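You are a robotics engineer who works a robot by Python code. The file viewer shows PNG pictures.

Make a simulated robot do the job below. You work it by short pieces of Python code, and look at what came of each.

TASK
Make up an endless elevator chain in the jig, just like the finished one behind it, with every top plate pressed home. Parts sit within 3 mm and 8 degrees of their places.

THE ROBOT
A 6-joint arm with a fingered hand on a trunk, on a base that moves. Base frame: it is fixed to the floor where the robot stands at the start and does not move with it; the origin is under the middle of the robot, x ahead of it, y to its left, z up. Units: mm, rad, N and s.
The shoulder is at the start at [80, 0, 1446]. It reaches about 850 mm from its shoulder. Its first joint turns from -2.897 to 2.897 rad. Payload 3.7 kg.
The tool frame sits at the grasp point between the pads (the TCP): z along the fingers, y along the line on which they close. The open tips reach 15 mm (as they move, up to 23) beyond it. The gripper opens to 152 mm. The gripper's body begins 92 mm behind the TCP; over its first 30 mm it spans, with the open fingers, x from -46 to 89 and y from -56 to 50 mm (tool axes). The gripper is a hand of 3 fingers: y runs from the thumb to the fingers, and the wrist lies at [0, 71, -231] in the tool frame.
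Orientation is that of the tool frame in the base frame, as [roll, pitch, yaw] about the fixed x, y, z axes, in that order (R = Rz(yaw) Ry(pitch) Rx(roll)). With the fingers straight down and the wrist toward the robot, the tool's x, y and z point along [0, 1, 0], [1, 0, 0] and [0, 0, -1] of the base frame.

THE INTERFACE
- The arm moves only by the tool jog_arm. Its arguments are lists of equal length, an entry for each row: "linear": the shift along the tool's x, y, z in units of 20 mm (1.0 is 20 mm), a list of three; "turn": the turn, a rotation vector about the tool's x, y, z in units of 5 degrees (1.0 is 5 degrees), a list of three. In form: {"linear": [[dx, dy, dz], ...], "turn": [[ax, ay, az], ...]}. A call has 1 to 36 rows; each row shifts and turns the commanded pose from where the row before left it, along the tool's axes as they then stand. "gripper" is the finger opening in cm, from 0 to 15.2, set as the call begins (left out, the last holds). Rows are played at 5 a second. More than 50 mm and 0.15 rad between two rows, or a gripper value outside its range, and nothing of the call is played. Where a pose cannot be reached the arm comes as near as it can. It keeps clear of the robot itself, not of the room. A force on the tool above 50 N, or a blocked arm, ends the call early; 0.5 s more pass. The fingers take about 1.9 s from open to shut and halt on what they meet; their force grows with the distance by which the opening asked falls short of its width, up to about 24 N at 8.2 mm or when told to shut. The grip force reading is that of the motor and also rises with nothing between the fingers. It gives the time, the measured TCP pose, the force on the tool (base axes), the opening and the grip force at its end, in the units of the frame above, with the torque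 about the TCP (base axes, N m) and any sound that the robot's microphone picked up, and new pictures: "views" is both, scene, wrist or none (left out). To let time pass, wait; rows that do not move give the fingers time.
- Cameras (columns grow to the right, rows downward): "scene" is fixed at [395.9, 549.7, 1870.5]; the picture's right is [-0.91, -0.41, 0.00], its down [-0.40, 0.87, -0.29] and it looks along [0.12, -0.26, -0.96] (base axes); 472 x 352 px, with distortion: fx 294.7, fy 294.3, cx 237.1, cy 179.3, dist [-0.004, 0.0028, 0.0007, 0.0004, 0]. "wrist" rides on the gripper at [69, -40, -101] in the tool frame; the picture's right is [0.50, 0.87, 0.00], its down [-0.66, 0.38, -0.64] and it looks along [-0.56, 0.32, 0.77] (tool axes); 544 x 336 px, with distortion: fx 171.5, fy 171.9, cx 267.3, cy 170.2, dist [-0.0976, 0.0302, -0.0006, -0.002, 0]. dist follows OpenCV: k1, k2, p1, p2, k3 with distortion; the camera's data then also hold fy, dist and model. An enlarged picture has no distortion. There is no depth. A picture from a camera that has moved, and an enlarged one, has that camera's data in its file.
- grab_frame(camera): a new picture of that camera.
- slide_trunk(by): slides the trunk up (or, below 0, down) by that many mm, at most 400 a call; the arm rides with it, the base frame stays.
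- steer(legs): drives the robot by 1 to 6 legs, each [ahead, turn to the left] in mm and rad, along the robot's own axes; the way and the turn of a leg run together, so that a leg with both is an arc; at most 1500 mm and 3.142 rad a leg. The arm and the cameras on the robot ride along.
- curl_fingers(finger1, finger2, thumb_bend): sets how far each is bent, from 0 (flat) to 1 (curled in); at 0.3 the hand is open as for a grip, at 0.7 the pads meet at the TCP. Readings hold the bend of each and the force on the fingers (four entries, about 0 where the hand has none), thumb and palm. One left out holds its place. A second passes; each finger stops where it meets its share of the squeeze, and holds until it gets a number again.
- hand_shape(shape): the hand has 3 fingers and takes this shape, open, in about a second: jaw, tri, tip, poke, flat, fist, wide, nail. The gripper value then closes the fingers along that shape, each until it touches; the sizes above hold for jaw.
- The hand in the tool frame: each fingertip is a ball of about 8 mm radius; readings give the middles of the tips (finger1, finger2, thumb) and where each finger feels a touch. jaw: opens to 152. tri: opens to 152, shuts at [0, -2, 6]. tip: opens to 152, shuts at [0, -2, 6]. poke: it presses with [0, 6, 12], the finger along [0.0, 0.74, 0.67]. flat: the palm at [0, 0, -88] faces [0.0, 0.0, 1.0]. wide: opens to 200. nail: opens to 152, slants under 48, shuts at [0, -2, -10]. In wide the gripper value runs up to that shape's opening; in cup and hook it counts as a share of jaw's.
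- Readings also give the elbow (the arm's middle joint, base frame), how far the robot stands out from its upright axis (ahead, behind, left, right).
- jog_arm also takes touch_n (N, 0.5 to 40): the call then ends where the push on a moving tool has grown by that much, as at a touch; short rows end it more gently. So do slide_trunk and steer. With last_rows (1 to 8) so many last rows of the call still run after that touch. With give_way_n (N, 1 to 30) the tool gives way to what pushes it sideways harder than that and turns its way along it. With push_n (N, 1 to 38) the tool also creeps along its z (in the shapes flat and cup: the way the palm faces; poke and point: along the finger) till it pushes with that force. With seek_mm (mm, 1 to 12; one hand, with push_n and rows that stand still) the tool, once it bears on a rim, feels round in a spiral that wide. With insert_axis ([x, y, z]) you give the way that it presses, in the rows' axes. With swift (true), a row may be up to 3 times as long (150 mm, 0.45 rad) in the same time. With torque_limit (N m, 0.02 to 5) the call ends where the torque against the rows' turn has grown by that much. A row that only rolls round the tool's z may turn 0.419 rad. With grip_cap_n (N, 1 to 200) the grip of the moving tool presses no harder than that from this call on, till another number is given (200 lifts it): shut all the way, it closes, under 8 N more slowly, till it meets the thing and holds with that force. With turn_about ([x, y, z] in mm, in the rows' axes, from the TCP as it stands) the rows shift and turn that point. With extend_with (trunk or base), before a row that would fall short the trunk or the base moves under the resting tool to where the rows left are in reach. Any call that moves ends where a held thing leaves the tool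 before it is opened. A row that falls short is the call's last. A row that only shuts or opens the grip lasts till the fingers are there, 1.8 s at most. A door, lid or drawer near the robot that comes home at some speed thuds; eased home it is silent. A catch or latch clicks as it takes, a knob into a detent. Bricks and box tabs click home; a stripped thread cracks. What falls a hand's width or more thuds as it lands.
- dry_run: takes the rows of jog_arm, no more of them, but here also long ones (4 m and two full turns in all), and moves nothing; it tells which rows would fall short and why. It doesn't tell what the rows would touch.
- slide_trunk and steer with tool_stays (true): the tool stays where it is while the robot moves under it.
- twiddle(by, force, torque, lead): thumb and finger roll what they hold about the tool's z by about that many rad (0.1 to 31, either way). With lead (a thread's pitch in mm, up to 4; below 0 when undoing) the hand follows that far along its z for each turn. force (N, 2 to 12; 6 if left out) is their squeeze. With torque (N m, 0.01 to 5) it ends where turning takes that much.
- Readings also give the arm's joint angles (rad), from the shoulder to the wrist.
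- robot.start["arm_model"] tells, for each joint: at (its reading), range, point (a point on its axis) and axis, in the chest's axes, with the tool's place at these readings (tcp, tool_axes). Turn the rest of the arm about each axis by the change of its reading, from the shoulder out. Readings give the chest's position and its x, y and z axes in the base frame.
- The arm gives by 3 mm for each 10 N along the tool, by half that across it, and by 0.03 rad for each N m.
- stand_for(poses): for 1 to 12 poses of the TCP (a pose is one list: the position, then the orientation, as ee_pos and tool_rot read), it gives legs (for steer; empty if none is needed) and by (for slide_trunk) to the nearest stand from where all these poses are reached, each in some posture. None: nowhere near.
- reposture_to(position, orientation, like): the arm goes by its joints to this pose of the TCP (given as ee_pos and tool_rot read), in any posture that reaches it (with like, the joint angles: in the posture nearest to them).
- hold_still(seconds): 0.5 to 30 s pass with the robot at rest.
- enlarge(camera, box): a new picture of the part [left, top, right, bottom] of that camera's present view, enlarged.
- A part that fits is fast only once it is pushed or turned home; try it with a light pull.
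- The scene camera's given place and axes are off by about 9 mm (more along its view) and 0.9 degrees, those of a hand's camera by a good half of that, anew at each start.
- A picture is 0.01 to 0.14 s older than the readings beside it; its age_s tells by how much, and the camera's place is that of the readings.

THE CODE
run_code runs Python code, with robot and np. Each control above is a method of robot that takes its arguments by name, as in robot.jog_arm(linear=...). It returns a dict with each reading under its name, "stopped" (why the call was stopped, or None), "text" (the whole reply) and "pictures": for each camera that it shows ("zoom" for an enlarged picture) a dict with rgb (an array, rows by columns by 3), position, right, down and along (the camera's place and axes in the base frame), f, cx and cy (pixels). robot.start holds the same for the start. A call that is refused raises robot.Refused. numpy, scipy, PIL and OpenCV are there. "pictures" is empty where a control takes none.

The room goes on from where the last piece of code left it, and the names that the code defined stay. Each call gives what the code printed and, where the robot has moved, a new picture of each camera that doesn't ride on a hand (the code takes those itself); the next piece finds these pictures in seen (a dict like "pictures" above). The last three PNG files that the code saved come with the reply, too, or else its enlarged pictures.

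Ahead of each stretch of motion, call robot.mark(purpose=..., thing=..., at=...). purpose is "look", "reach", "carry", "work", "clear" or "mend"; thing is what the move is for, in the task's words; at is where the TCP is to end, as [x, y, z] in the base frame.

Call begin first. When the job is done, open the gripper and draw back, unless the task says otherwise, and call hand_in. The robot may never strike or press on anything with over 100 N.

Request:
begin()

```text
The code runs in /workdir/runs/start0.
clock: 0.0
ee_pos: [531.0, -83.4, 923.3]
tool_rot: [-3.141, 0.0, 1.571]
contact_force: [0.2, -0.2, -0.2]
moment: [0.0, 0.0, -0.01]
grip_width: 152.1
grasp_force: 0.1
shape: jaw
bend: [0.3, 0.3, 0.3]
finger forces: [0.0, 0.0, 0.1, 0.0, 0.0, 0.1]
fingertips: [[72.5, 42.5, 6.2], [-73.6, 41.9, 6.0], [0.0, -83.8, 6.1]]
joint angles: [0.159, 0.867, 0.0, 0.454, -0.113, -2.011, -0.171]
elbow: [362.8, -43.5, 1251.4]
trunk travel left (down, up): [-807.0, 33.0]
robot x, y, heading: [0.3, 1.5, 0.003]
stands out: [656.0, 268.0, 304.0, 304.0]
chest position: [0.1, -0.8, 1446.5]
chest axes: [[1.0, 0.0, 0.0], [0.0, 1.0, 0.0], [0.0, 0.0, 1.0]]
at 0 s; pictures: scene
```

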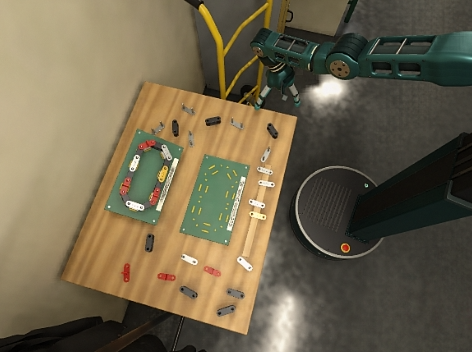

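```python
import json
print({k:v for k,v in robot.start.items() if k not in('pictures','text')})
print(robot.start['text'])
from PIL import Image
def save(p,name,scale=1):
    im=Image.fromarray(p['rgb'])
    if scale!=1: im=im.resize((int(im.width*scale),int(im.height*scale)),Image.LANCZOS)
    im.save(name)
r=robot.enlarge(camera='scene',box=[50,70,310,340]); p=r['pictures']['zoom']; print({k:v for k,v in p.items() if k!='rgb'},p['rgb'].shape); save(p,'a.png')
r=robot.enlarge(camera='scene',box=[95,125,195,230]); p=r['pictures']['zoom']; save(p,'b.png');print(p['rgb'].shape)
r=robot.enlarge(camera='scene',box=[170,145,270,250]); p=r['pictures']['zoom']; save(p,'c.png')
```

```text
{'stopped': None, 'clock': 0.0, 'ee_pos': [531.0, -83.4, 923.3], 'tool_rot': [-3.141, 0.0, 1.571], 'contact_force': [0.2, -0.2, -0.2], 'moment': [0.0, 0.0, -0.01], 'grip_width': 152.1, 'grasp_force': 0.1, 'shape': 'jaw', 'bend': [0.3, 0.3, 0.3], 'finger forces': [0.0, 0.0, 0.1, 0.0, 0.0, 0.1], 'fingertips': [[72.5, 42.5, 6.2], [-73.6, 41.9, 6.0], [0.0, -83.8, 6.1]], 'joint angles': [0.159, 0.867, 0.0, 0.454, -0.113, -2.011, -0.171], 'elbow': [362.8, -43.5, 1251.4], 'trunk travel left (down, up)': [-807.0, 33.0], 'robot x, y, heading': [0.3, 1.5, 0.003], 'stands out': [656.0, 268.0, 304.0, 304.0], 'chest position': [0.1, -0.8, 1446.5], 'chest axes': [[1.0, 0.0, 0.0], [0.0, 1.0, 0.0], [0.0, 0.0, 1.0]], 'arm_model': {'at': [0.159, 0.86725, 0.0, 0.45326, -0.11257, -2.0101, -0.17034], 'range': [[-2.86234, 2.86234], [-1.15192, 2.16421], [0.0, 0.0], [0.03491, 2.56563], [-2.86234, 2.86234], [-2.00713, 0.95993], [-3.00197, 3.00197]], 'point': [[79.9, 0.0, 98.3], [79.9, 0.0, 0.1], [157.0, -12.3, -66.2], [359.3, -44.7, -194.0], [430.9, -56.2, -248.7], [601.1, -83.5, -292.7], [556.1, -83.5, -346.4]], 'axis':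 [[0.0, 0.0, -1.0], [-0.1583, -0.9874, 0.0], [0.0, 0.0, 0.0], [-0.1583, -0.9874, 0.0], [0.9567, -0.1534, -0.2476], [-0.1298, -0.9855, 0.1089], [-0.6427, 0.0, -0.7661]], 'slides': [False, False, False, False, False, False, False], 'tcp': [530.4, -83.5, -523.3], 'tool_axes': [[0.0, 1.0, 0.0], [1.0, 0.0, 0.0], [0.0, 0.0, -1.0]]}}
clock: 0.0
ee_pos: [531.0, -83.4, 923.3]
tool_rot: [-3.141, 0.0, 1.571]
contact_force: [0.2, -0.2, -0.2]
moment: [0.0, 0.0, -0.01]
grip_width: 152.1
grasp_force: 0.1
shape: jaw
bend: [0.3, 0.3, 0.3]
finger forces: [0.0, 0.0, 0.1, 0.0, 0.0, 0.1]
fingertips: [[72.5, 42.5, 6.2], [-73.6, 41.9, 6.0], [0.0, -83.8, 6.1]]
joint angles: [0.159, 0.867, 0.0, 0.454, -0.113, -2.011, -0.171]
elbow: [362.8, -43.5, 1251.4]
trunk travel left (down, up): [-807.0, 33.0]
robot x, y, heading: [0.3, 1.5, 0.003]
stands out: [656.0, 268.0, 304.0, 304.0]
chest position: [0.1, -0.8, 1446.5]
chest axes: [[1.0, 0.0, 0.0], [0.0, 1.0, 0.0], [0.0, 0.0, 1.0]]
{'position': array([ 395.9,  549.7, 1870.5]), 'right': array([-0.9106, -0.4133,  0.    ]), 'down': array([-0.3955,  0.8712, -0.2909]), 'along': array([ 0.1202, -0.2649, -0.9568]), 'f': 381.8, 'cx': 310.1, 'cy': 142.2, 'age_s': 0.02} (351, 472, 3)
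(351, 472, 3)
at 0 s; pictures: a.png, b.png, c.png
```

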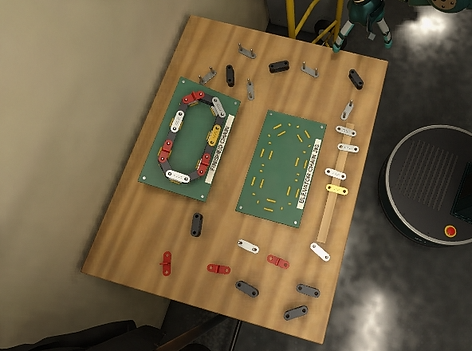

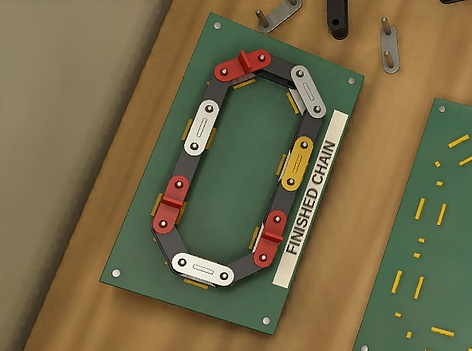

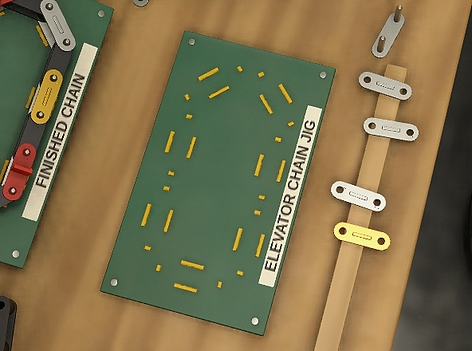

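```python
import cv2, pickle
def zoom(cam,box):
    r=robot.enlarge(camera=cam,box=list(box)); return r['pictures']['zoom']
def scene_tiles(x0=55,x1=305,y0=75,y1=340):
    T=[]
    y=y0
    while y<y1:
        x=x0
        while x<x1:
            T.append(zoom('scene',[x,y,x+78,y+58]))
            x+=70
        y+=52
    return T
T0=[]
for y in (76,124,172,220,268,292):
    for x in (55,115,175,230):
        T0.append(zoom('scene',[x,y,x+78,y+58]))
for p in T0[:3]: print({k:v for k,v in p.items() if k!='rgb'})
def proj(p,P):
    P=np.asarray(P,float); d=P-p['position']
    z=d@p['along']
    return np.stack([p['cx']+p['f']*(d@p['right'])/z, p['cy']+p['f']*(d@p['down'])/z],-1)
def ray(p,u,v):
    return p['along']+p['right']*(u-p['cx'])/p['f']+p['down']*(v-p['cy'])/p['f']
def hit(p,u,v,z):
    d=ray(p,u,v); return p['position']+d*(z-p['position'][2])/d[2]
def ortho(T,z,xr,yr,s):
    # picture: up = +x, left = +y
    xs=np.arange(xr[1],xr[0],-1/s); ys=np.arange(yr[1],yr[0],-1/s)
    X,Y=np.meshgrid(xs,ys,indexing='ij')
    P=np.stack([X,Y,np.full_like(X,z)],-1)
    acc=np.zeros(X.shape+(3,));W=np.zeros(X.shape)
    for p in T:
        uv=proj(p,P).astype(np.float32); h,w=p['rgb'].shape[:2]
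        wt=np.clip(np.minimum(np.minimum(uv[...,0],w-1-uv[...,0]),np.minimum(uv[...,1],h-1-uv[...,1])),0,None)**2
        im=cv2.remap(p['rgb'],uv[...,0],uv[...,1],cv2.INTER_CUBIC)
        acc+=im*wt[...,None];W+=wt
    return (acc/np.maximum(W,1e-6)[...,None]).astype(np.uint8)
for z in (700,750,800):
    print(z,[hit(dict(position=np.array([395.9,549.7,1870.5]),right=T0[0]['right'],down=T0[0]['down'],along=T0[0]['along'],f=294.5,cx=237.1,cy=179.3),u,v,z).round() for u,v in [(144,82),(297,116),(247,334),(61,279)]])
o=ortho(T0,750,(250,1050),(-150,850),1.4); Image.fromarray(o).save('a.png'); print(o.shape)
```

```text
{'position': array([ 395.9,  549.7, 1870.5]), 'right': array([-0.9106, -0.4133,  0.    ]), 'down': array([-0.3955,  0.8712, -0.2909]), 'along': array([ 0.1202, -0.2649, -0.9568]), 'f': 1772.4, 'cx': 1098.3, 'cy': 623.9, 'age_s': 0.02}
{'position': array([ 395.9,  549.7, 1870.5]), 'right': array([-0.9106, -0.4133,  0.    ]), 'down': array([-0.3955,  0.8712, -0.2909]), 'along': array([ 0.1202, -0.2649, -0.9568]), 'f': 1774.9, 'cx': 737.1, 'cy': 624.3, 'age_s': 0.02}
{'position': array([ 395.9,  549.7, 1870.5]), 'right': array([-0.9106, -0.4133,  0.    ]), 'down': array([-0.3955,  0.8712, -0.2909]), 'along': array([ 0.1202, -0.2649, -0.9568]), 'f': 1777.4, 'cx': 375.6, 'cy': 624.6, 'age_s': 0.02}
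700 [array([1129.,  -24.,  700.]), array([ 422., -152.,  700.]), array([271., 738., 700.]), array([985., 857., 700.])]
750 [array([1097.,    0.,  750.]), array([ 421., -122.,  750.]), array([277., 730., 750.]), array([960., 844., 750.])]
800 [array([1066.,   25.,  800.]), array([420., -92., 800.]), array([282., 722., 800.]), array([934., 831., 800.])]
(1120, 1400, 3)
at 0 s; pictures: a.png
```

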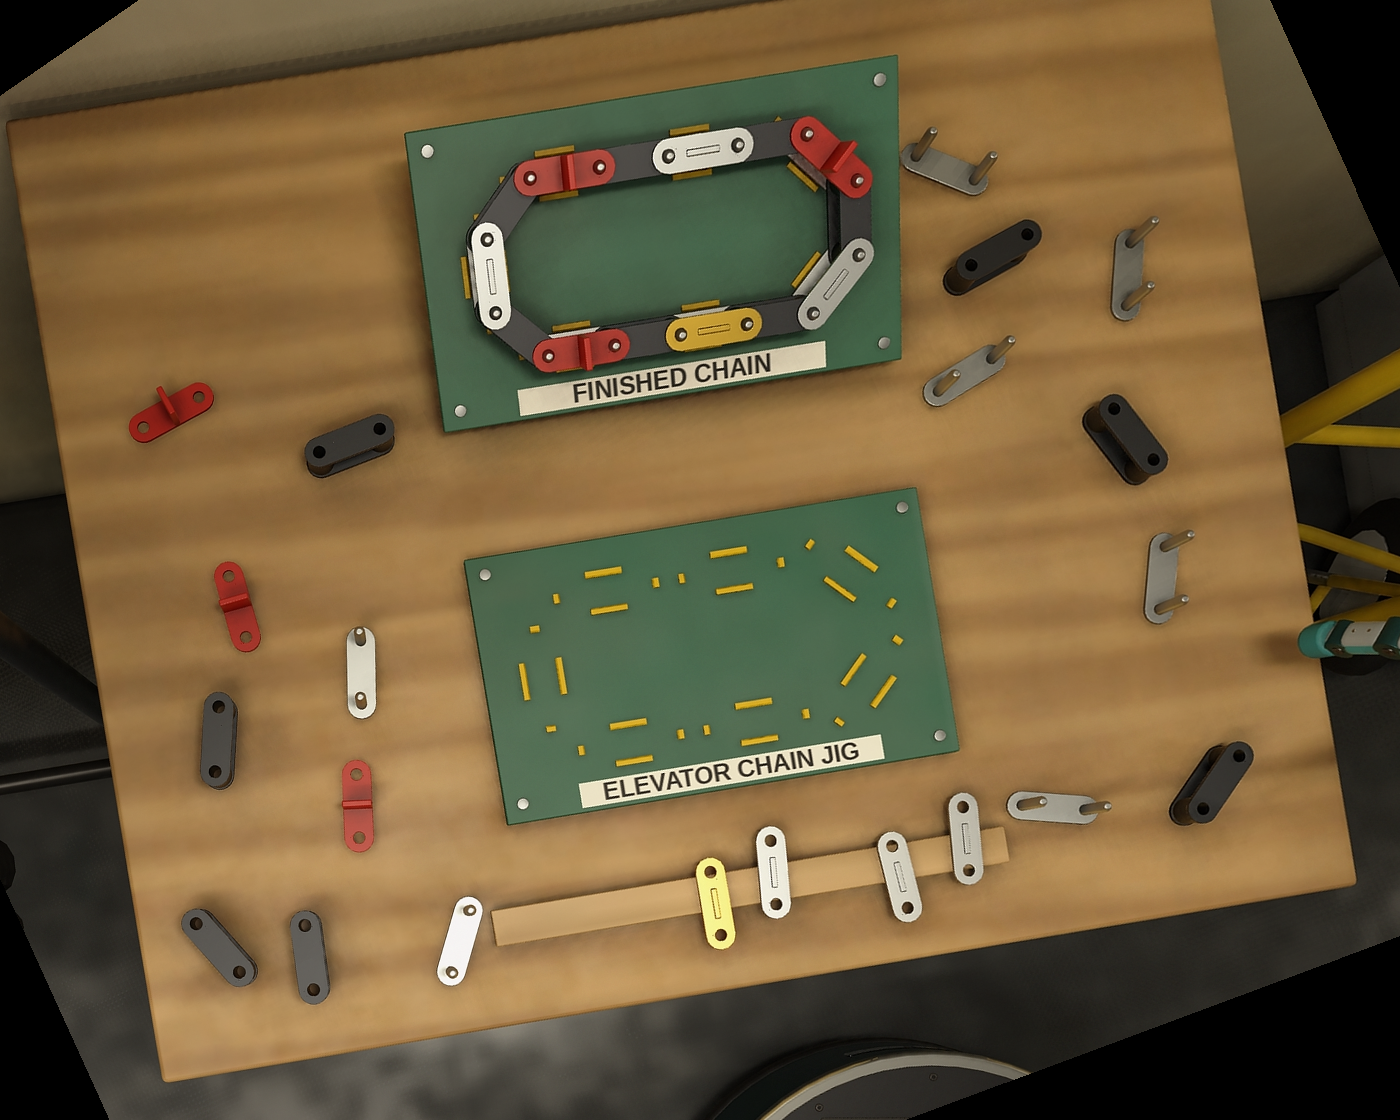

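```python
o=ortho(T0,750,(720,1030),(180,590),3.2); Image.fromarray(o).save('a.png')
r=robot.grab_frame(camera='wrist'); W0=r['pictures']['wrist']; print({k:v for k,v in W0.items() if k!='rgb'}); save(W0,'b.png',2.4)
o=ortho(T0,750,(350,720),(110,540),3.2); Image.fromarray(o).save('c.png')
```

```text
{'position': array([ 491.2,  -15.7, 1024.5]), 'right': array([8.667e-01, 4.988e-01, 6.000e-04]), 'down': array([ 0.3812, -0.6632,  0.6441]), 'along': array([ 0.3217, -0.5579, -0.765 ]), 'f': 171.5, 'cx': 267.3, 'cy': 170.2, 'fy': 171.9, 'dist': array([-0.0976,  0.0302, -0.0006, -0.002 ,  0.    ]), 'model': 'radial', 'age_s': 0.02}
at 0 s; pictures: a.png, b.png, c.png
```

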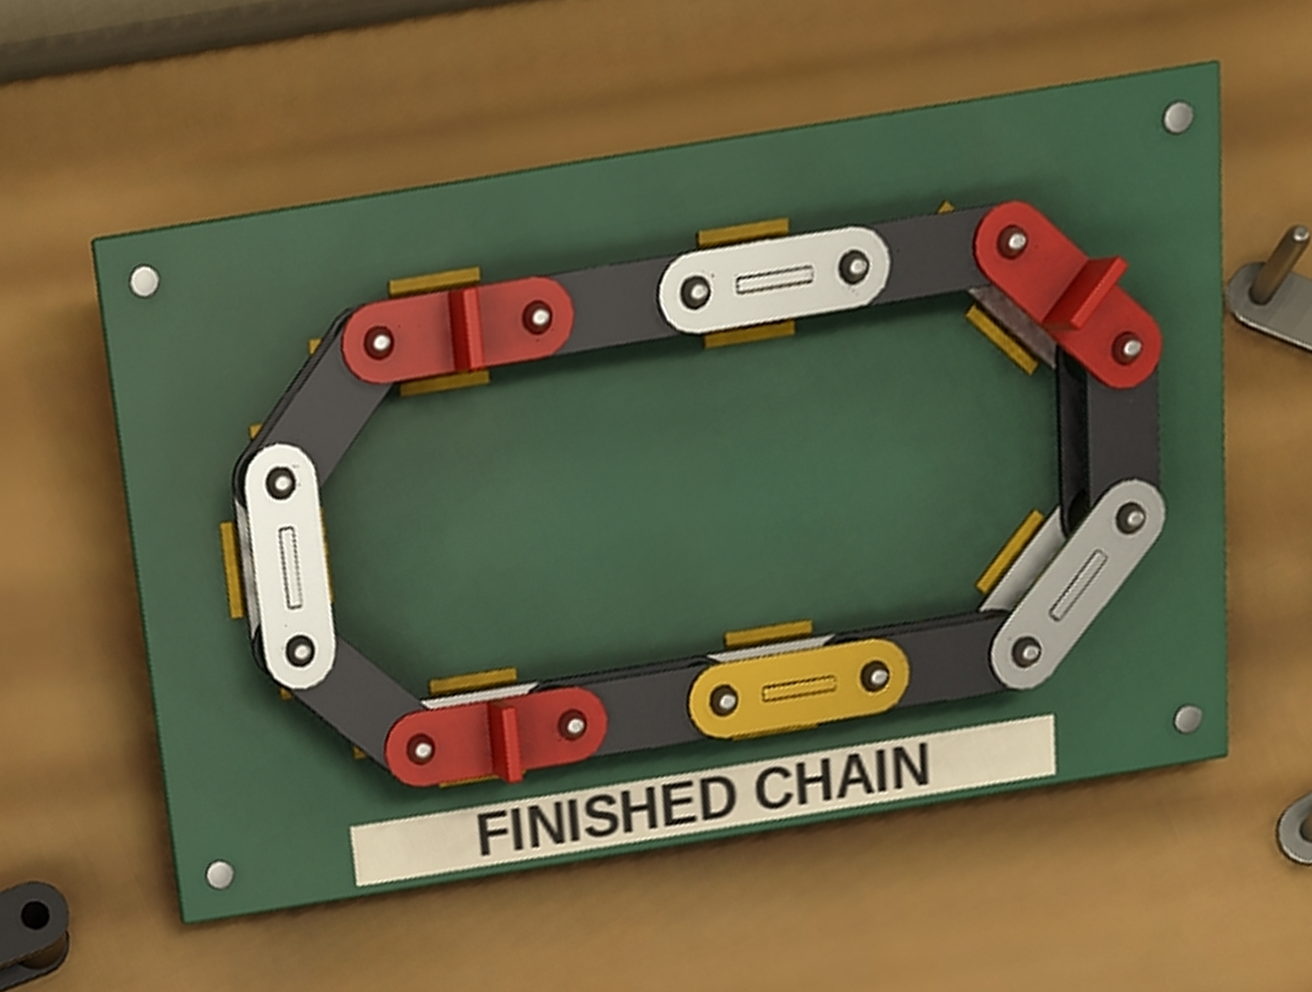

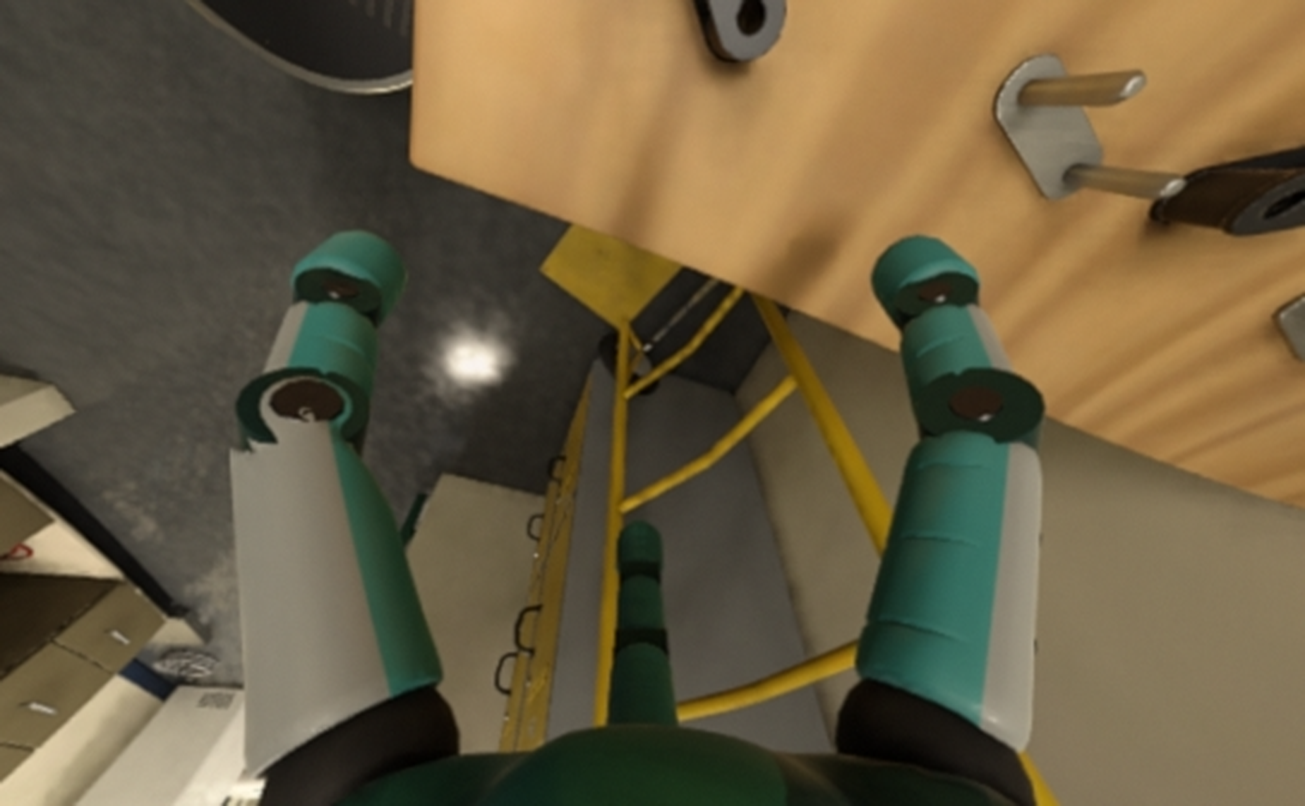

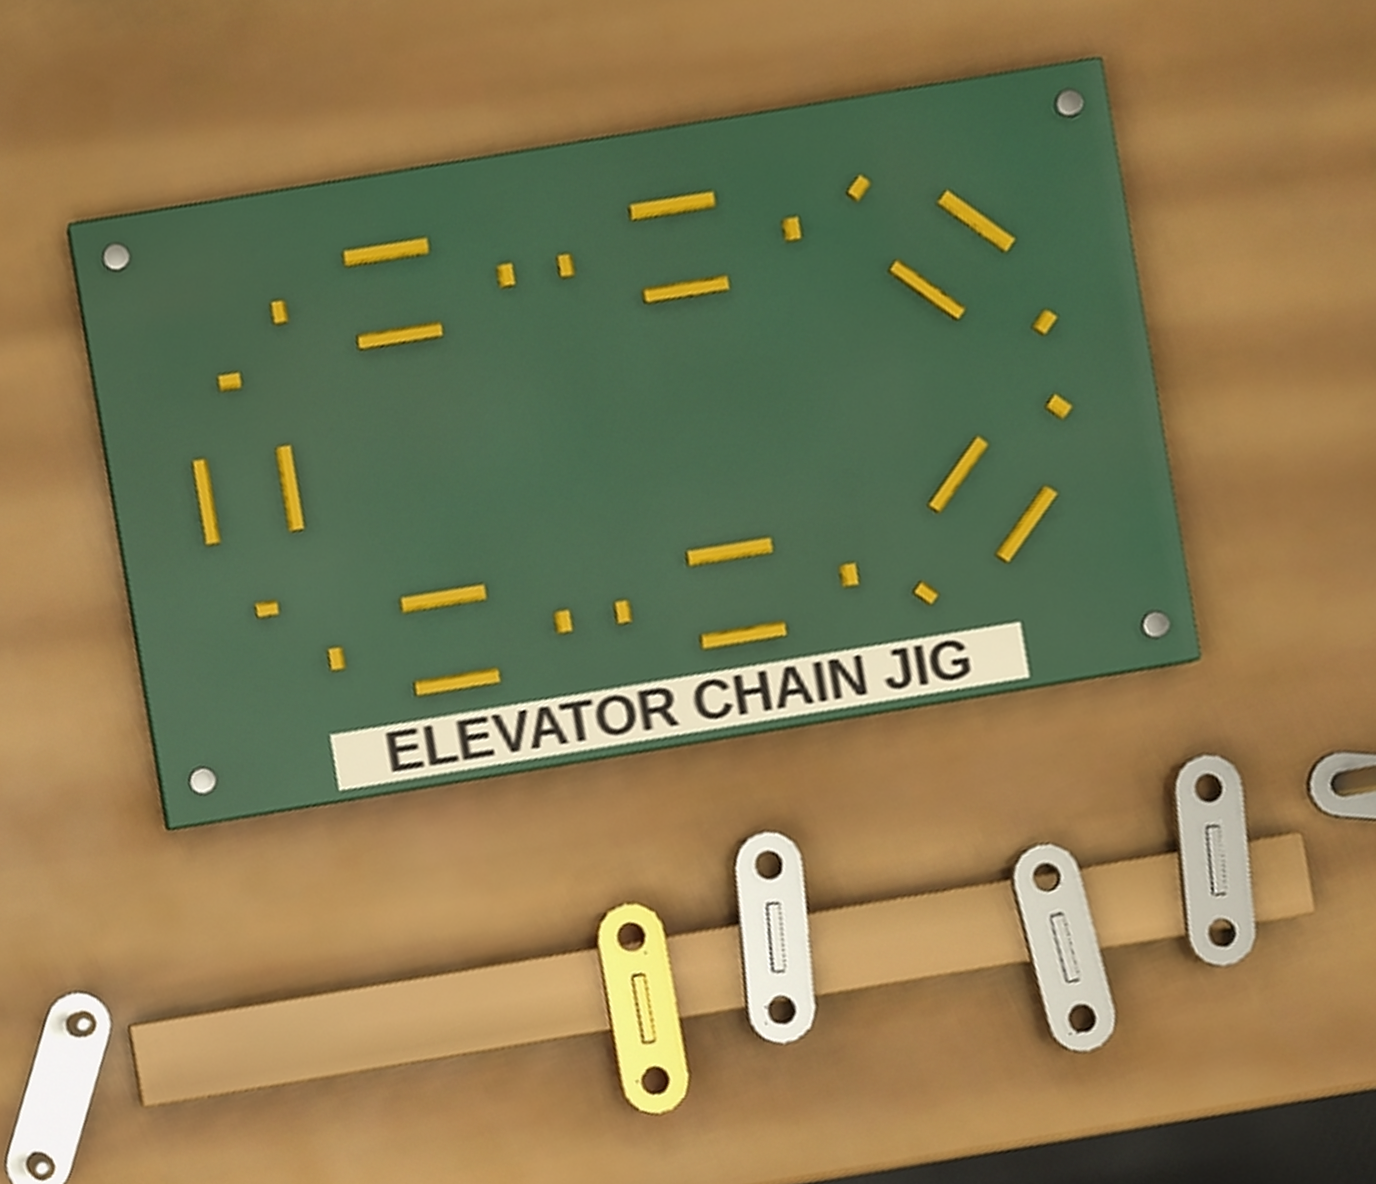

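```python
Wa=zoom('wrist',[400,0,544,120]); save(Wa,'a.png',2); print({k:v for k,v in Wa.items() if k!='rgb'},Wa['rgb'].shape)
Wb=zoom('wrist',[150,0,350,110]); save(Wb,'b.png',2); print({k:v for k,v in Wb.items() if k!='rgb'})
o=ortho(T0,750,(400,800),(-150,100),3.2); Image.fromarray(o).save('c.png')
```

```text
{'position': array([ 491.2,  -15.7, 1024.5]), 'right': array([8.667e-01, 4.988e-01, 6.000e-04]), 'down': array([ 0.3812, -0.6632,  0.6441]), 'along': array([ 0.3217, -0.5579, -0.765 ]), 'f': 430.4, 'cx': -266.7, 'cy': 462.1, 'age_s': 0.02} (333, 544, 3)
{'position': array([ 491.2,  -15.7, 1024.5]), 'right': array([8.667e-01, 4.988e-01, 6.000e-04]), 'down': array([ 0.3812, -0.6632,  0.6441]), 'along': array([ 0.3217, -0.5579, -0.765 ]), 'f': 431.2, 'cx': 316.9, 'cy': 474.3, 'age_s': 0.02}
at 0 s; pictures: a.png, b.png, c.png
```

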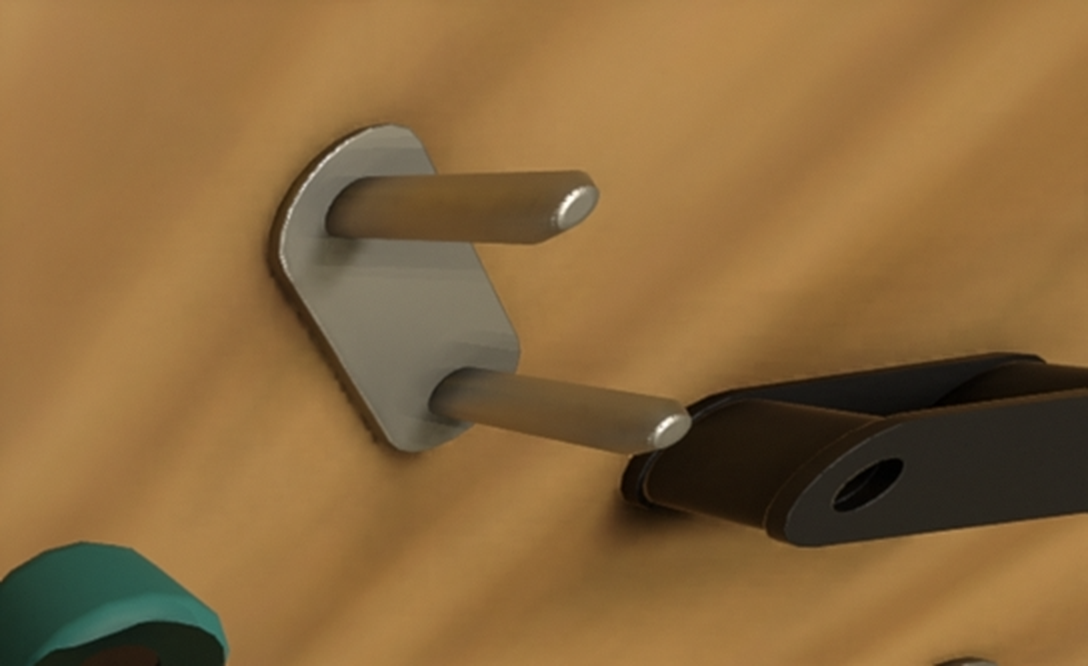

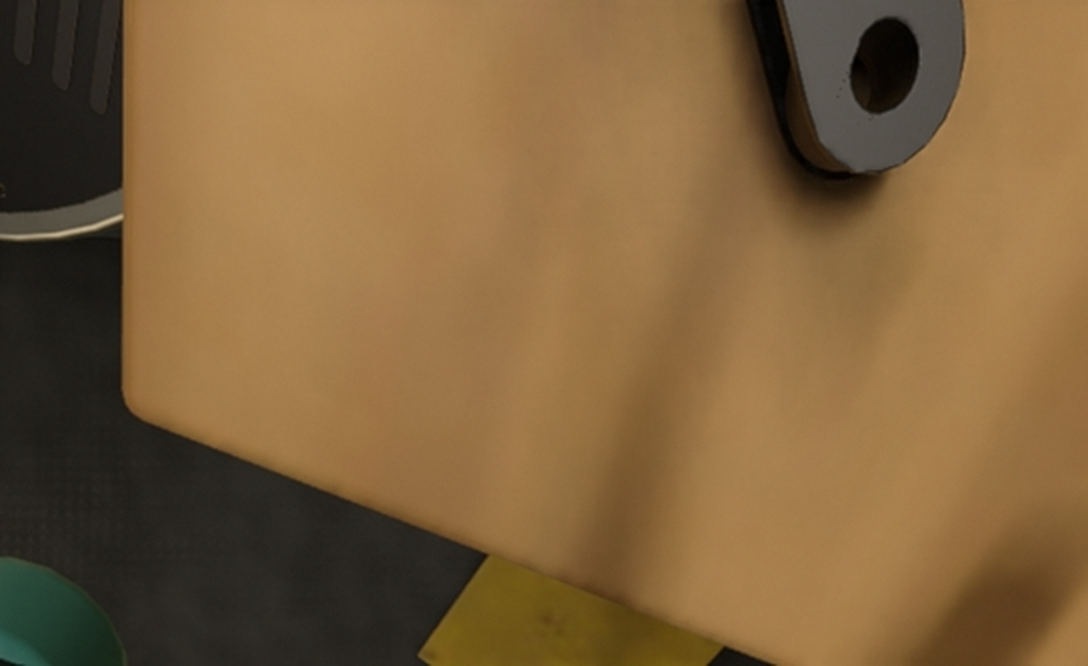

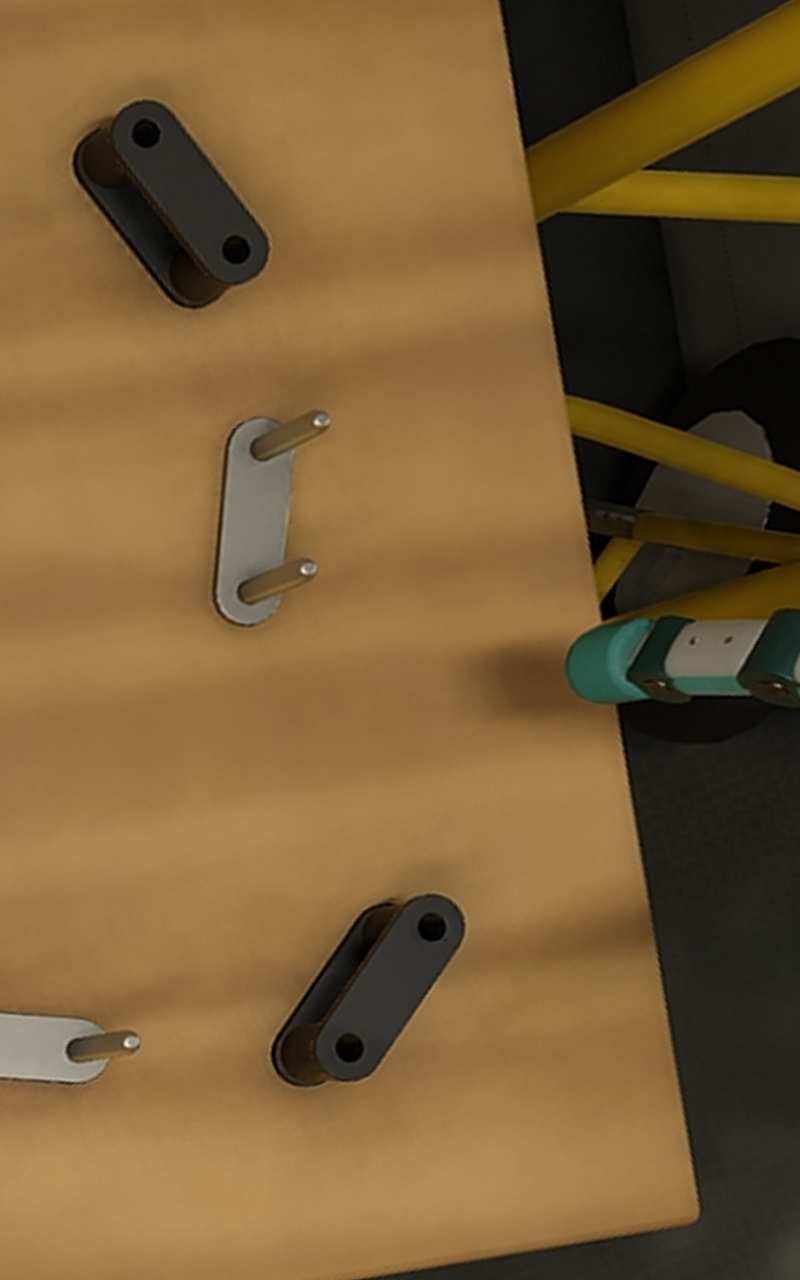

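```python
SC=T0[0]['position']
def tri(rays):
    A=np.zeros((3,3));b=np.zeros(3)
    for o,d in rays:
        d=d/np.linalg.norm(d);M=np.eye(3)-np.outer(d,d);A+=M;b+=M@o
    P=np.linalg.solve(A,b)
    return P,[np.linalg.norm(np.cross(P-o,d/np.linalg.norm(d))) for o,d in rays]
def sray(u,v): return (SC,np.array([800-v/3.2,100-u/3.2,750])-SC)
for n,s,p,w in [('corner',(700,1220),Wb,(122,410)),('tipA',(308,568),Wa,(576,205)),('tipB',(320,420),Wa,(668,430)),('baseA',(250,590),Wa,(355,208)),('baseB',(262,449),Wa,(455,394)),('h1',(432,926),Wb,(884,65)),('h2',(236,248),Wa,(868,485))]:
    P,e=tri([sray(*s),(p['position'],ray(p,w[0]/2,w[1]/2))]);print(n,P.round(1),np.round(e,1))
```

```text
corner [414.8 -91.6 806.9] [6.4 6.4]
tipA [605.2  59.1 878.7] [10.4 10.4]
tipB [645.2  54.7 880.3] [10.9 10.9]
baseA [606.5  58.8 842.2] [10.2 10.2]
baseB [646.2  54.4 845. ] [11.2 11.2]
h1 [506.9  16.9 850.7] [6.5 6.5]
h2 [695.6  72.6 869.6] [10.9 10.9]
at 0 s; pictures: none, as the robot has not moved
```

```python
p=zoom('scene',[240,100,472,290]); save(p,'a.png',2)
p=zoom('scene',[230,10,400,130]); save(p,'b.png',2)
p=zoom('scene',[40,240,300,352]); save(p,'c.png',2)
from scipy.spatial.transform import Rotation as Ro
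AM=robot.start['arm_model']
JI=[0,1,3,4,5,6]
AX=np.array(AM['axis']);PT=np.array(AM['point']);AT=np.array(AM['at']);RG=np.array(AM['range'])
def rotm(a,t):
    a=a/np.linalg.norm(a);K=np.array([[0,-a[2],a[1]],[a[2],0,-a[0]],[-a[1],a[0],0]]);return np.eye(3)+np.sin(t)*K+(1-np.cos(t))*K@K
def fk(q,full=False):
    R=np.eye(3);t=np.zeros(3);axs=[];pts=[]
    for j in JI:
        axs.append(R@AX[j]);pts.append(R@PT[j]+t)
        Rj=rotm(AX[j],q[j]-AT[j]); t=R@(PT[j]-Rj@PT[j])+t; R=R@Rj
    P=R@np.array(AM['tcp'])+t; RR=R@np.array(AM['tool_axes']).T
    return (P,RR,np.array(axs),np.array(pts)) if full else (P,RR)
print(fk(AT))
q=np.zeros(7); print(fk(q,True))
```

```text
(array([ 530.4,  -83.5, -523.3]), array([[ 0.,  1.,  0.],
       [ 1.,  0.,  0.],
       [ 0.,  0., -1.]]))
(array([ 1.74068582e+02,  6.56530776e-02, -8.25024375e+02]), array([[-2.82270567e-05,  7.65946027e-01,  6.42904878e-01],
       [ 9.99999999e-01,  1.08876184e-05,  3.09341697e-05],
       [ 1.66942015e-05,  6.42904879e-01, -7.65946027e-01]]), array([[ 0.00000000e+00,  0.00000000e+00, -1.00000000e+00],
       [ 3.27096111e-05, -1.00000882e+00,  0.00000000e+00],
       [ 3.27096111e-05, -1.00000882e+00,  8.28240635e-18],
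       [ 9.83338295e-05, -2.15465934e-05, -1.00005610e+00],
       [ 1.07679454e-04, -9.99958743e-01, -1.08430987e-05],
       [ 2.55915187e-04,  1.67011951e-05, -9.99986217e-01]]), array([[ 7.99000000e+01,  0.00000000e+00,  9.83000000e+01],
       [ 7.99000000e+01,  0.00000000e+00,  1.00000000e-01],
       [ 1.14938206e+02,  9.33852620e-02, -3.41234990e+02],
       [ 7.99038454e+01,  7.14194955e-02, -4.25041273e+02],
       [ 7.99676590e+01,  5.27646125e-02, -6.02943846e+02],
       [ 8.00235225e+01,  6.04606348e-02, -6.73005868e+02]]))
at 0 s; pictures: a.png, b.png, c.png
```

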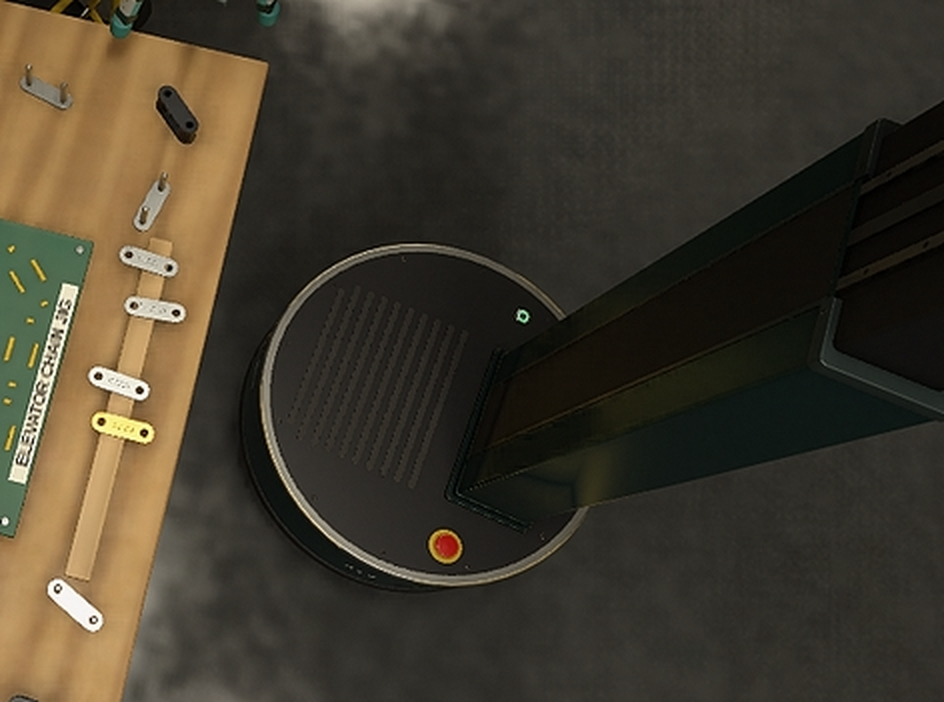

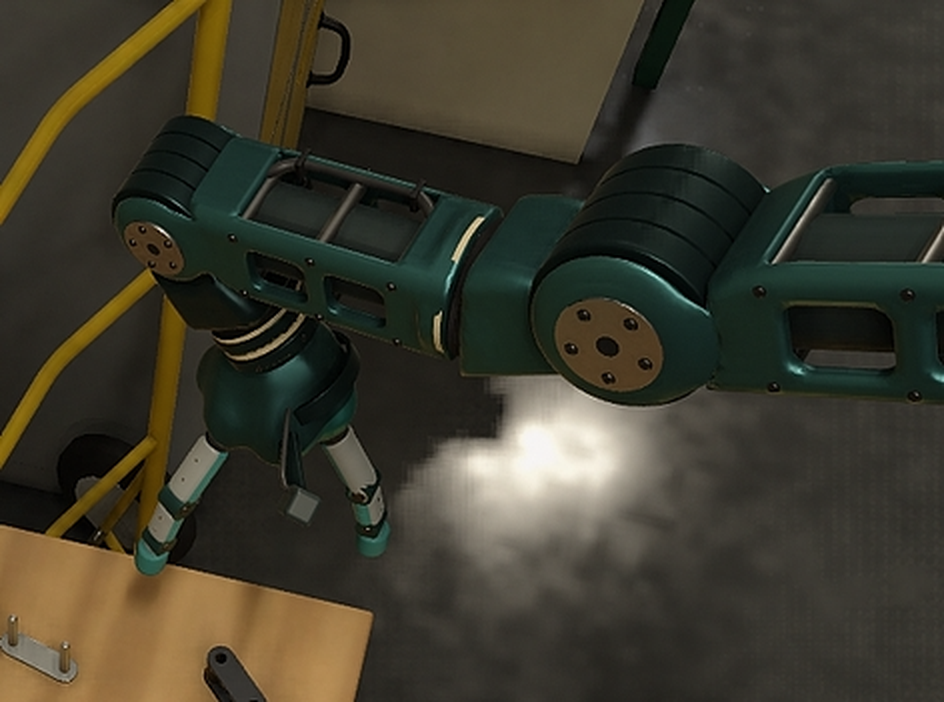

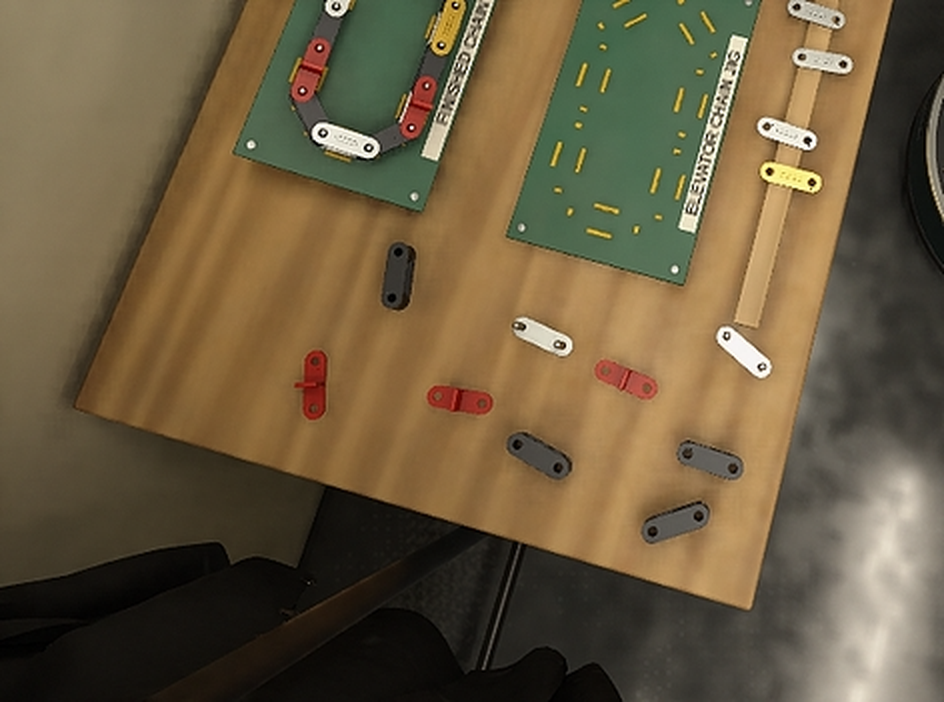

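```python
def Rz(a): return np.array([[np.cos(a),-np.sin(a),0],[np.sin(a),np.cos(a),0],[0,0,1]])
RD=np.array([[0,1,0],[1,0,0],[0,0,-1.]]).T
def Rt(psi):  # psi: direction of tool y in the base frame (rad)
    return Rz(psi)@RD
def ik(P,R,q0,it=30):
    q=np.array(q0,float)
    for i in range(it):
        p,r,a,pt=fk(q,True)
        e=np.r_[(P-p)/300,Ro.from_matrix(R@r.T).as_rotvec()]
        if np.abs(e).max()<1e-4: return q,True
        J=np.vstack([np.cross(a,p-pt).T/300,a.T])
        dq=J.T@np.linalg.solve(J@J.T+1e-4*np.eye(6),e)
        dq*=min(1,0.5/np.abs(dq).max())
        q[JI]+=dq
    return q,False
L1=np.hypot(35.04,341.33);L2=np.hypot(35,261.7)
def ika(P,R):
    # analytic, chest frame, J6<0 branch; returns q or None
    W=P+R@np.array([0,70.7,-230.6]); d=W-np.array([79.9,0,0.1])
    q=np.zeros(7); q[0]=-np.arctan2(d[1],d[0]); rho=np.hypot(d[0],d[1]); D=np.hypot(rho,d[2])
    if D>L1+L2-0.5: return None
    a1=np.arctan2(35.04,341.33);a2=np.arctan2(-35,261.7)
    g=np.arccos((D*D-L1*L1-L2*L2)/(2*L1*L2)); q[3]=g+a1-a2
    q[1]=np.arctan2(rho,-d[2])-np.arctan2(L2*np.sin(g),L1+L2*np.cos(g))-a1
    R3=Rz(-q[0])@rotm(np.array([0,-1.,0]),q[1]+q[3])
    M=R3.T@R@R00.T
    e=Ro.from_matrix(M).as_euler('ZYZ')  # M=Rz(-q5)Ry(-q6)Rz(-q7)
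    q[4],q[5],q[6]=-e[0],-e[1],-e[2]
    return q
R00=fk(np.zeros(7))[1]
print(ika(np.array(AM['tcp']),RD),AT)
def okq(q,m=0.05): return q is not None and np.all(q[JI]>RG[JI,0]+m) and np.all(q[JI]<RG[JI,1]-m)
ZT=835
for dz in (450,520,600):  # shoulder above TCP
  print('shoulder above tcp',dz)
  for rho in (200,250,300,350,400,450,500,550,600,640):
    s=''
    for a in range(-180,181,10):
        q=ika(np.array([80+rho,0,-dz]),Rt(np.radians(a)))
        s+=('#' if abs(q[5])>0.3 else 's') if okq(q) else '.'
    print(rho,s)
for dz in (300,380):
  print('shoulder above tcp',dz)
  for rho in (200,250,300,350,400,450,500,550,600,640):
    s=''
    for a in range(-180,181,10):
        q=ika(np.array([80+rho,0,-dz]),Rt(np.radians(a)))
        s+=('#' if abs(q[5])>0.3 else 's') if okq(q) else '.'
    print(rho,s)
```

```text
[ 0.1588573   0.86736952  0.          0.4530966  -0.11262527 -2.01006489
 -0.17013516] [ 0.159    0.86725  0.       0.45326 -0.11257 -2.0101  -0.17034]
shoulder above tcp 450
200 ....###.......................###....
250 .######.......................######.
300 ..######.....................######..
350 ..######.....................######..
400 ..#######...................#######..
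450 ..########.................########..
500 .##########...............##########.
550 .#########.................#########.
600 .#####.........................#####.
640 .....................................
shoulder above tcp 520
200 .########...................########.
250 .########...................########.
300 .########...................########.
350 .#########.................#########.
400 .##########...............##########.
450 .###########.............###########.
500 .###########.............###########.
550 .#######.....................#######.
600 .#.................................#.
640 .....................................
shoulder above tcp 600
200 .##########...............##########.
250 .##########...............##########.
300 .###########.............###########.
350 .############...........############.
400 .###################################.
450 .###########.............###########.
500 .#######.....................#######.
550 .#.................................#.
600 .....................................
640 .....................................
shoulder above tcp 300
200 .....................................
250 .....................................
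300 .....................................
350 .....................................
400 .....................................
450 ..###...........................###..
500 ..#####.......................#####..
550 ..#######...................#######..
600 ..#######...................#######..
640 .#####.........................#####.
shoulder above tcp 380
200 .....................................
250 .....................................
300 ..###...........................###..
350 ..####.........................####..
400 ..#####.......................#####..
450 ..######.....................######..
500 ..#######...................#######..
550 ..##########.............##########..
600 .#######.....................#######.
640 .####...........................####.
at 0 s; pictures: none, as the robot has not moved
```

```python
from scipy.optimize import least_squares
obs=[((700,1220),Wb,(122,410)),((308,568),Wa,(576,205)),((320,420),Wa,(668,430)),((250,590),Wa,(355,208)),((262,449),Wa,(455,394)),((432,926),Wb,(884,65)),((236,248),Wa,(868,485))]
def res(x,pr=False):
    Rs=Ro.from_rotvec(x[:3]).as_matrix();Rw=Ro.from_rotvec(x[6:9]).as_matrix()
    out=[];Ps=[]
    for s,p,w in obs:
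        o,d=sray(*s); r1=(o+x[3:6],Rs@d); r2=(p['position']+x[9:12],Rw@ray(p,w[0]/2,w[1]/2))
        P,e=tri([r1,r2]);Ps.append(P)
        n=np.cross(r1[1],r2[1]);n/=np.linalg.norm(n); out.append((r1[0]-r2[0])@n/0.7)
    out+= [(Ps[3][2]-Ps[4][2])/1,(Ps[1][2]-Ps[2][2])/1,(Ps[0][2]+3-Ps[3][2])/3,(Ps[5][2]-Ps[6][2])/1]
    o,d=sray(603,661); d=Rs@d;o=o+x[3:6]; F=np.array([573.5,-10.9,917.1]); out+=list((o+d*(F[2]-o[2])/d[2]-F)[:2]/2)
    if pr: print(np.round(Ps,1),np.round(out,1))
    return np.r_[out,x[:3]/0.009,x[3:6]/6,x[6:9]/0.005,x[9:12]/3]
s=least_squares(res,np.zeros(12));res(s.x,True);print(s.x.round(3))
XS=s.x.copy()
for dz in (560,630):
  print('shoulder above tcp',dz)
  for rho in (120,160,200,250,300,350,400,450,500,550,580):
    st=''
    for a in range(-180,181,10):
        q=ika(np.array([80+rho,0,-dz]),Rt(np.radians(a)))
        st+=('#' if abs(q[5])>0.3 else 's') if okq(q) else '.'
    print(rho,st)
```

```text
[[425.9 -78.1 849.9]
 [605.5  53.4 888.3]
 [646.6  49.4 887.7]
 [606.2  53.2 854.6]
 [646.9  49.1 854.4]
 [507.7  13.9 877.7]
 [697.5  67.3 876.4]] [ 0.8 -0.1 -0.3  0.2 -0.9 -0.2  0.6  0.2  0.6 -0.6  1.3  0.4 -0.3]
[-1.200e-02 -8.000e-03 -3.000e-03  2.974e+00 -1.452e+00  8.910e-01
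  4.000e-03 -5.000e-03  2.000e-03 -2.723e+00  1.809e+00 -1.435e+00]
shoulder above tcp 560
120 .########...................########.
160 .#########.................#########.
200 .#########.................#########.
250 .#########.................#########.
300 .##########...............##########.
350 .##########...............##########.
400 .###########.............###########.
450 .##############.......##############.
500 .#########.................#########.
550 .#####.........................#####.
580 .....................................
shoulder above tcp 630
120 .###########.............###########.
160 .###########.............###########.
200 .###########.............###########.
250 .############...........############.
300 .############...........############.
350 .###############.....###############.
400 .##############.......##############.
450 .#########.................#########.
500 .####...........................####.
550 .....................................
580 .....................................
at 0 s; pictures: none, as the robot has not moved
```

```python
def s2w(u,v,z,X=None):
    X=XS if X is None else X
    d=Ro.from_rotvec(X[:3]).as_matrix()@(np.array([1050-v/1.4,850-u/1.4,750])-SC);o=SC+X[3:6]
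    return o+d*(z-o[2])/d[2]
ZT=851
raw={ # two hole / pin-tip points in the first top view, and their height over the table
'P1':((933,131),(993,155),37),'P2':((1156,220),(1151,284),37),'P3':((957,373),(1012,339),37),'P4':((1190,534),(1184,599),37),'P5':((1042,801),(1107,806),37),'P6':((359,632),(360,698),37),'P7':((470,910),(452,972),37),
'I1':((971,265),(1027,234),25),'I2':((1114,408),(1153,459),25),'I3':((1239,756),(1203,809),25),'I4':((319,452),(380,428),25),'I5':((218,706),(215,771),25),'I6':((196,924),(239,972),25),'I7':((306,924),(313,989),25),
'R1':((143,428),(199,396),3),'R2':((229,576),(245,637),3),'R3':((356,773),(359,837),3),
'Y':((710,871),(720,935),15),'S1':((770,840),(776,904),15),'S2':((891,845),(907,908),15),'S3':((962,806),(968,870),15)}
PARTS={}
for k,(a,b,h) in raw.items():
    A=s2w(*a,ZT+h);B=s2w(*b,ZT+h);d=B-A
    PARTS[k]=((A+B)[:2]/2,np.arctan2(d[1],d[0])%np.pi);print(k,PARTS[k][0].round(1),np.degrees(PARTS[k][1]).round(1),np.linalg.norm(d).round(1))
def c2w(u,v,z): return s2w((850-(540-u/3.2))*1.4,(1050-(720-v/3.2))*1.4,z)
nraw={'N1':((279,312),(506,274)),'N2':((566,265),(792,228)),'N3':((858,187),(1045,322)),'N4':((1059,406),(926,593)),'N5':((850,574),(623,612)),'N6':((563,621),(336,658)),'N7':((266,609),(230,381))}
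NEST={}
for k,(a,b) in nraw.items():
    A=c2w(*a,ZT+8);B=c2w(*b,ZT+8);d=B-A
    NEST[k]=((A+B)[:2]/2,np.arctan2(d[1],d[0]));print(k,NEST[k][0].round(1),np.degrees(NEST[k][1]).round(1),np.linalg.norm(d).round(1))
for c in [(7,122),(163,1081),(1356,883)]: print(s2w(*c,ZT).round())
def dv(a): return np.array([np.cos(a),np.sin(a)])
pins=[]
for k in NEST: pins+= [NEST[k][0]-20*dv(NEST[k][1]),NEST[k][0]+20*dv(NEST[k][1])]
pins=np.array(pins);print(np.linalg.norm(np.roll(pins,-1,0)-pins,axis=1).round(1))
```

```text
P1 [893.9 192.3] 68.3 40.9
P2 [825.   71.7] 175.2 40.8
P3 [758.9 179.4] 121.7 41.1
P4 [625.8  51.7] 174.3 41.3
P5 [476.1 124. ] 85.5 41.3
P6 [563.9 574.4] 0.7 41.5
P7 [390.6 511.2] 163.6 40.5
I1 [831.6 165.2] 119.0 41.2
I2 [713.7  79.5] 37.3 41.1
I3 [490.3  24.7] 145.4 41.1
I4 [709.1 580.7] 111.6 41.7
I5 [519.3 665.5] 177.3 41.3
I6 [386.5 665.1] 41.7 40.8
I7 [380.9 606.9] 6.0 41.4
R1 [734.1 697.2] 119.9 41.9
R2 [607.7 654.6] 14.6 41.0
R3 [478.7 576.8] 2.5 41.6
Y [414.3 347.1] 8.7 41.6
S1 [434.1 309.6] 5.1 41.3
S2 [431.  228.3] 14.0 41.8
S3 [455.7 185.5] 5.1 41.4
N1 [617.1 415.7] -80.5 65.3
N2 [630.3 334.3] -80.7 65.1
N3 [628.  256.8] -125.9 65.5
N4 [558.4 245.5] 144.3 65.3
N5 [532.  318.4] 99.4 65.4
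N6 [518.9 399.9] 99.2 65.2
N7 [559.9 456.9] 8.8 65.4
[924. 804. 851.]
[300. 703. 851.]
[427. -77. 851.]
[40.  42.5 40.  42.  40.  42.2 40.  42.1 40.  42.6 40.  42.  40.  42.1]
at 0 s; pictures: none, as the robot has not moved
```

```python
def rpy(R): return list(Ro.from_matrix(R).as_euler('xyz'))
def pose(p,z,psi): return [float(p[0]),float(p[1]),float(z)]+rpy(Rt(psi))
for keys in (['P1'],['P1','P2','P6','P7'],['P1','R1'],['P1','R1','I6','I3'],['R1','Y']):
  for a in (130,-110):
    ps=[pose(PARTS[k][0],870,np.radians(a)) for k in keys]
    try:
        r=robot.stand_for(poses=ps); print(keys,a,r['text'])
    except robot.Refused as e: print(keys,e)
r=robot.stand_for(poses=[pose([1000,400],900,2.3)]);print(r)
```

```text
['P1'] 130 legs: [[0.0, 0.675], [480.2, 0.0], [0.0, -0.675]]
by: -100.0
['P1'] -110 legs: [[0.0, 0.675], [480.2, 0.0], [0.0, -0.675]]
by: -100.0
['P1', 'P2', 'P6', 'P7'] 130 legs: None
by: None
['P1', 'P2', 'P6', 'P7'] -110 legs: [[0.0, 0.785], [424.3, 0.0], [0.0, -0.785]]
by: -100.0
['P1', 'R1'] 130 legs: [[0.0, 0.675], [480.2, 0.0], [0.0, -0.414]]
by: -100.0
['P1', 'R1'] -110 legs: [[0.0, 0.675], [480.2, 0.0], [0.0, -0.675]]
by: -100.0
['P1', 'R1', 'I6', 'I3'] 130 legs: None
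by: None
['P1', 'R1', 'I6', 'I3'] -110 legs: None
by: None
['R1', 'Y'] 130 legs: [[0.0, 1.487], [903.1, 0.0], [0.0, -1.749]]
by: -300.0
['R1', 'Y'] -110 legs: [[0.0, 0.675], [480.2, 0.0], [0.0, -0.675]]
by: 0.0
{'stopped': None, 'text': 'legs: [[0.0, 0.675], [480.2, 0.0], [0.0, -0.675]]\nby: -300.0', 'legs': [[0.0, 0.675], [480.2, 0.0], [0.0, -0.675]], 'by': -300.0, 'pictures': {}}
at 0 s; pictures: scene
```

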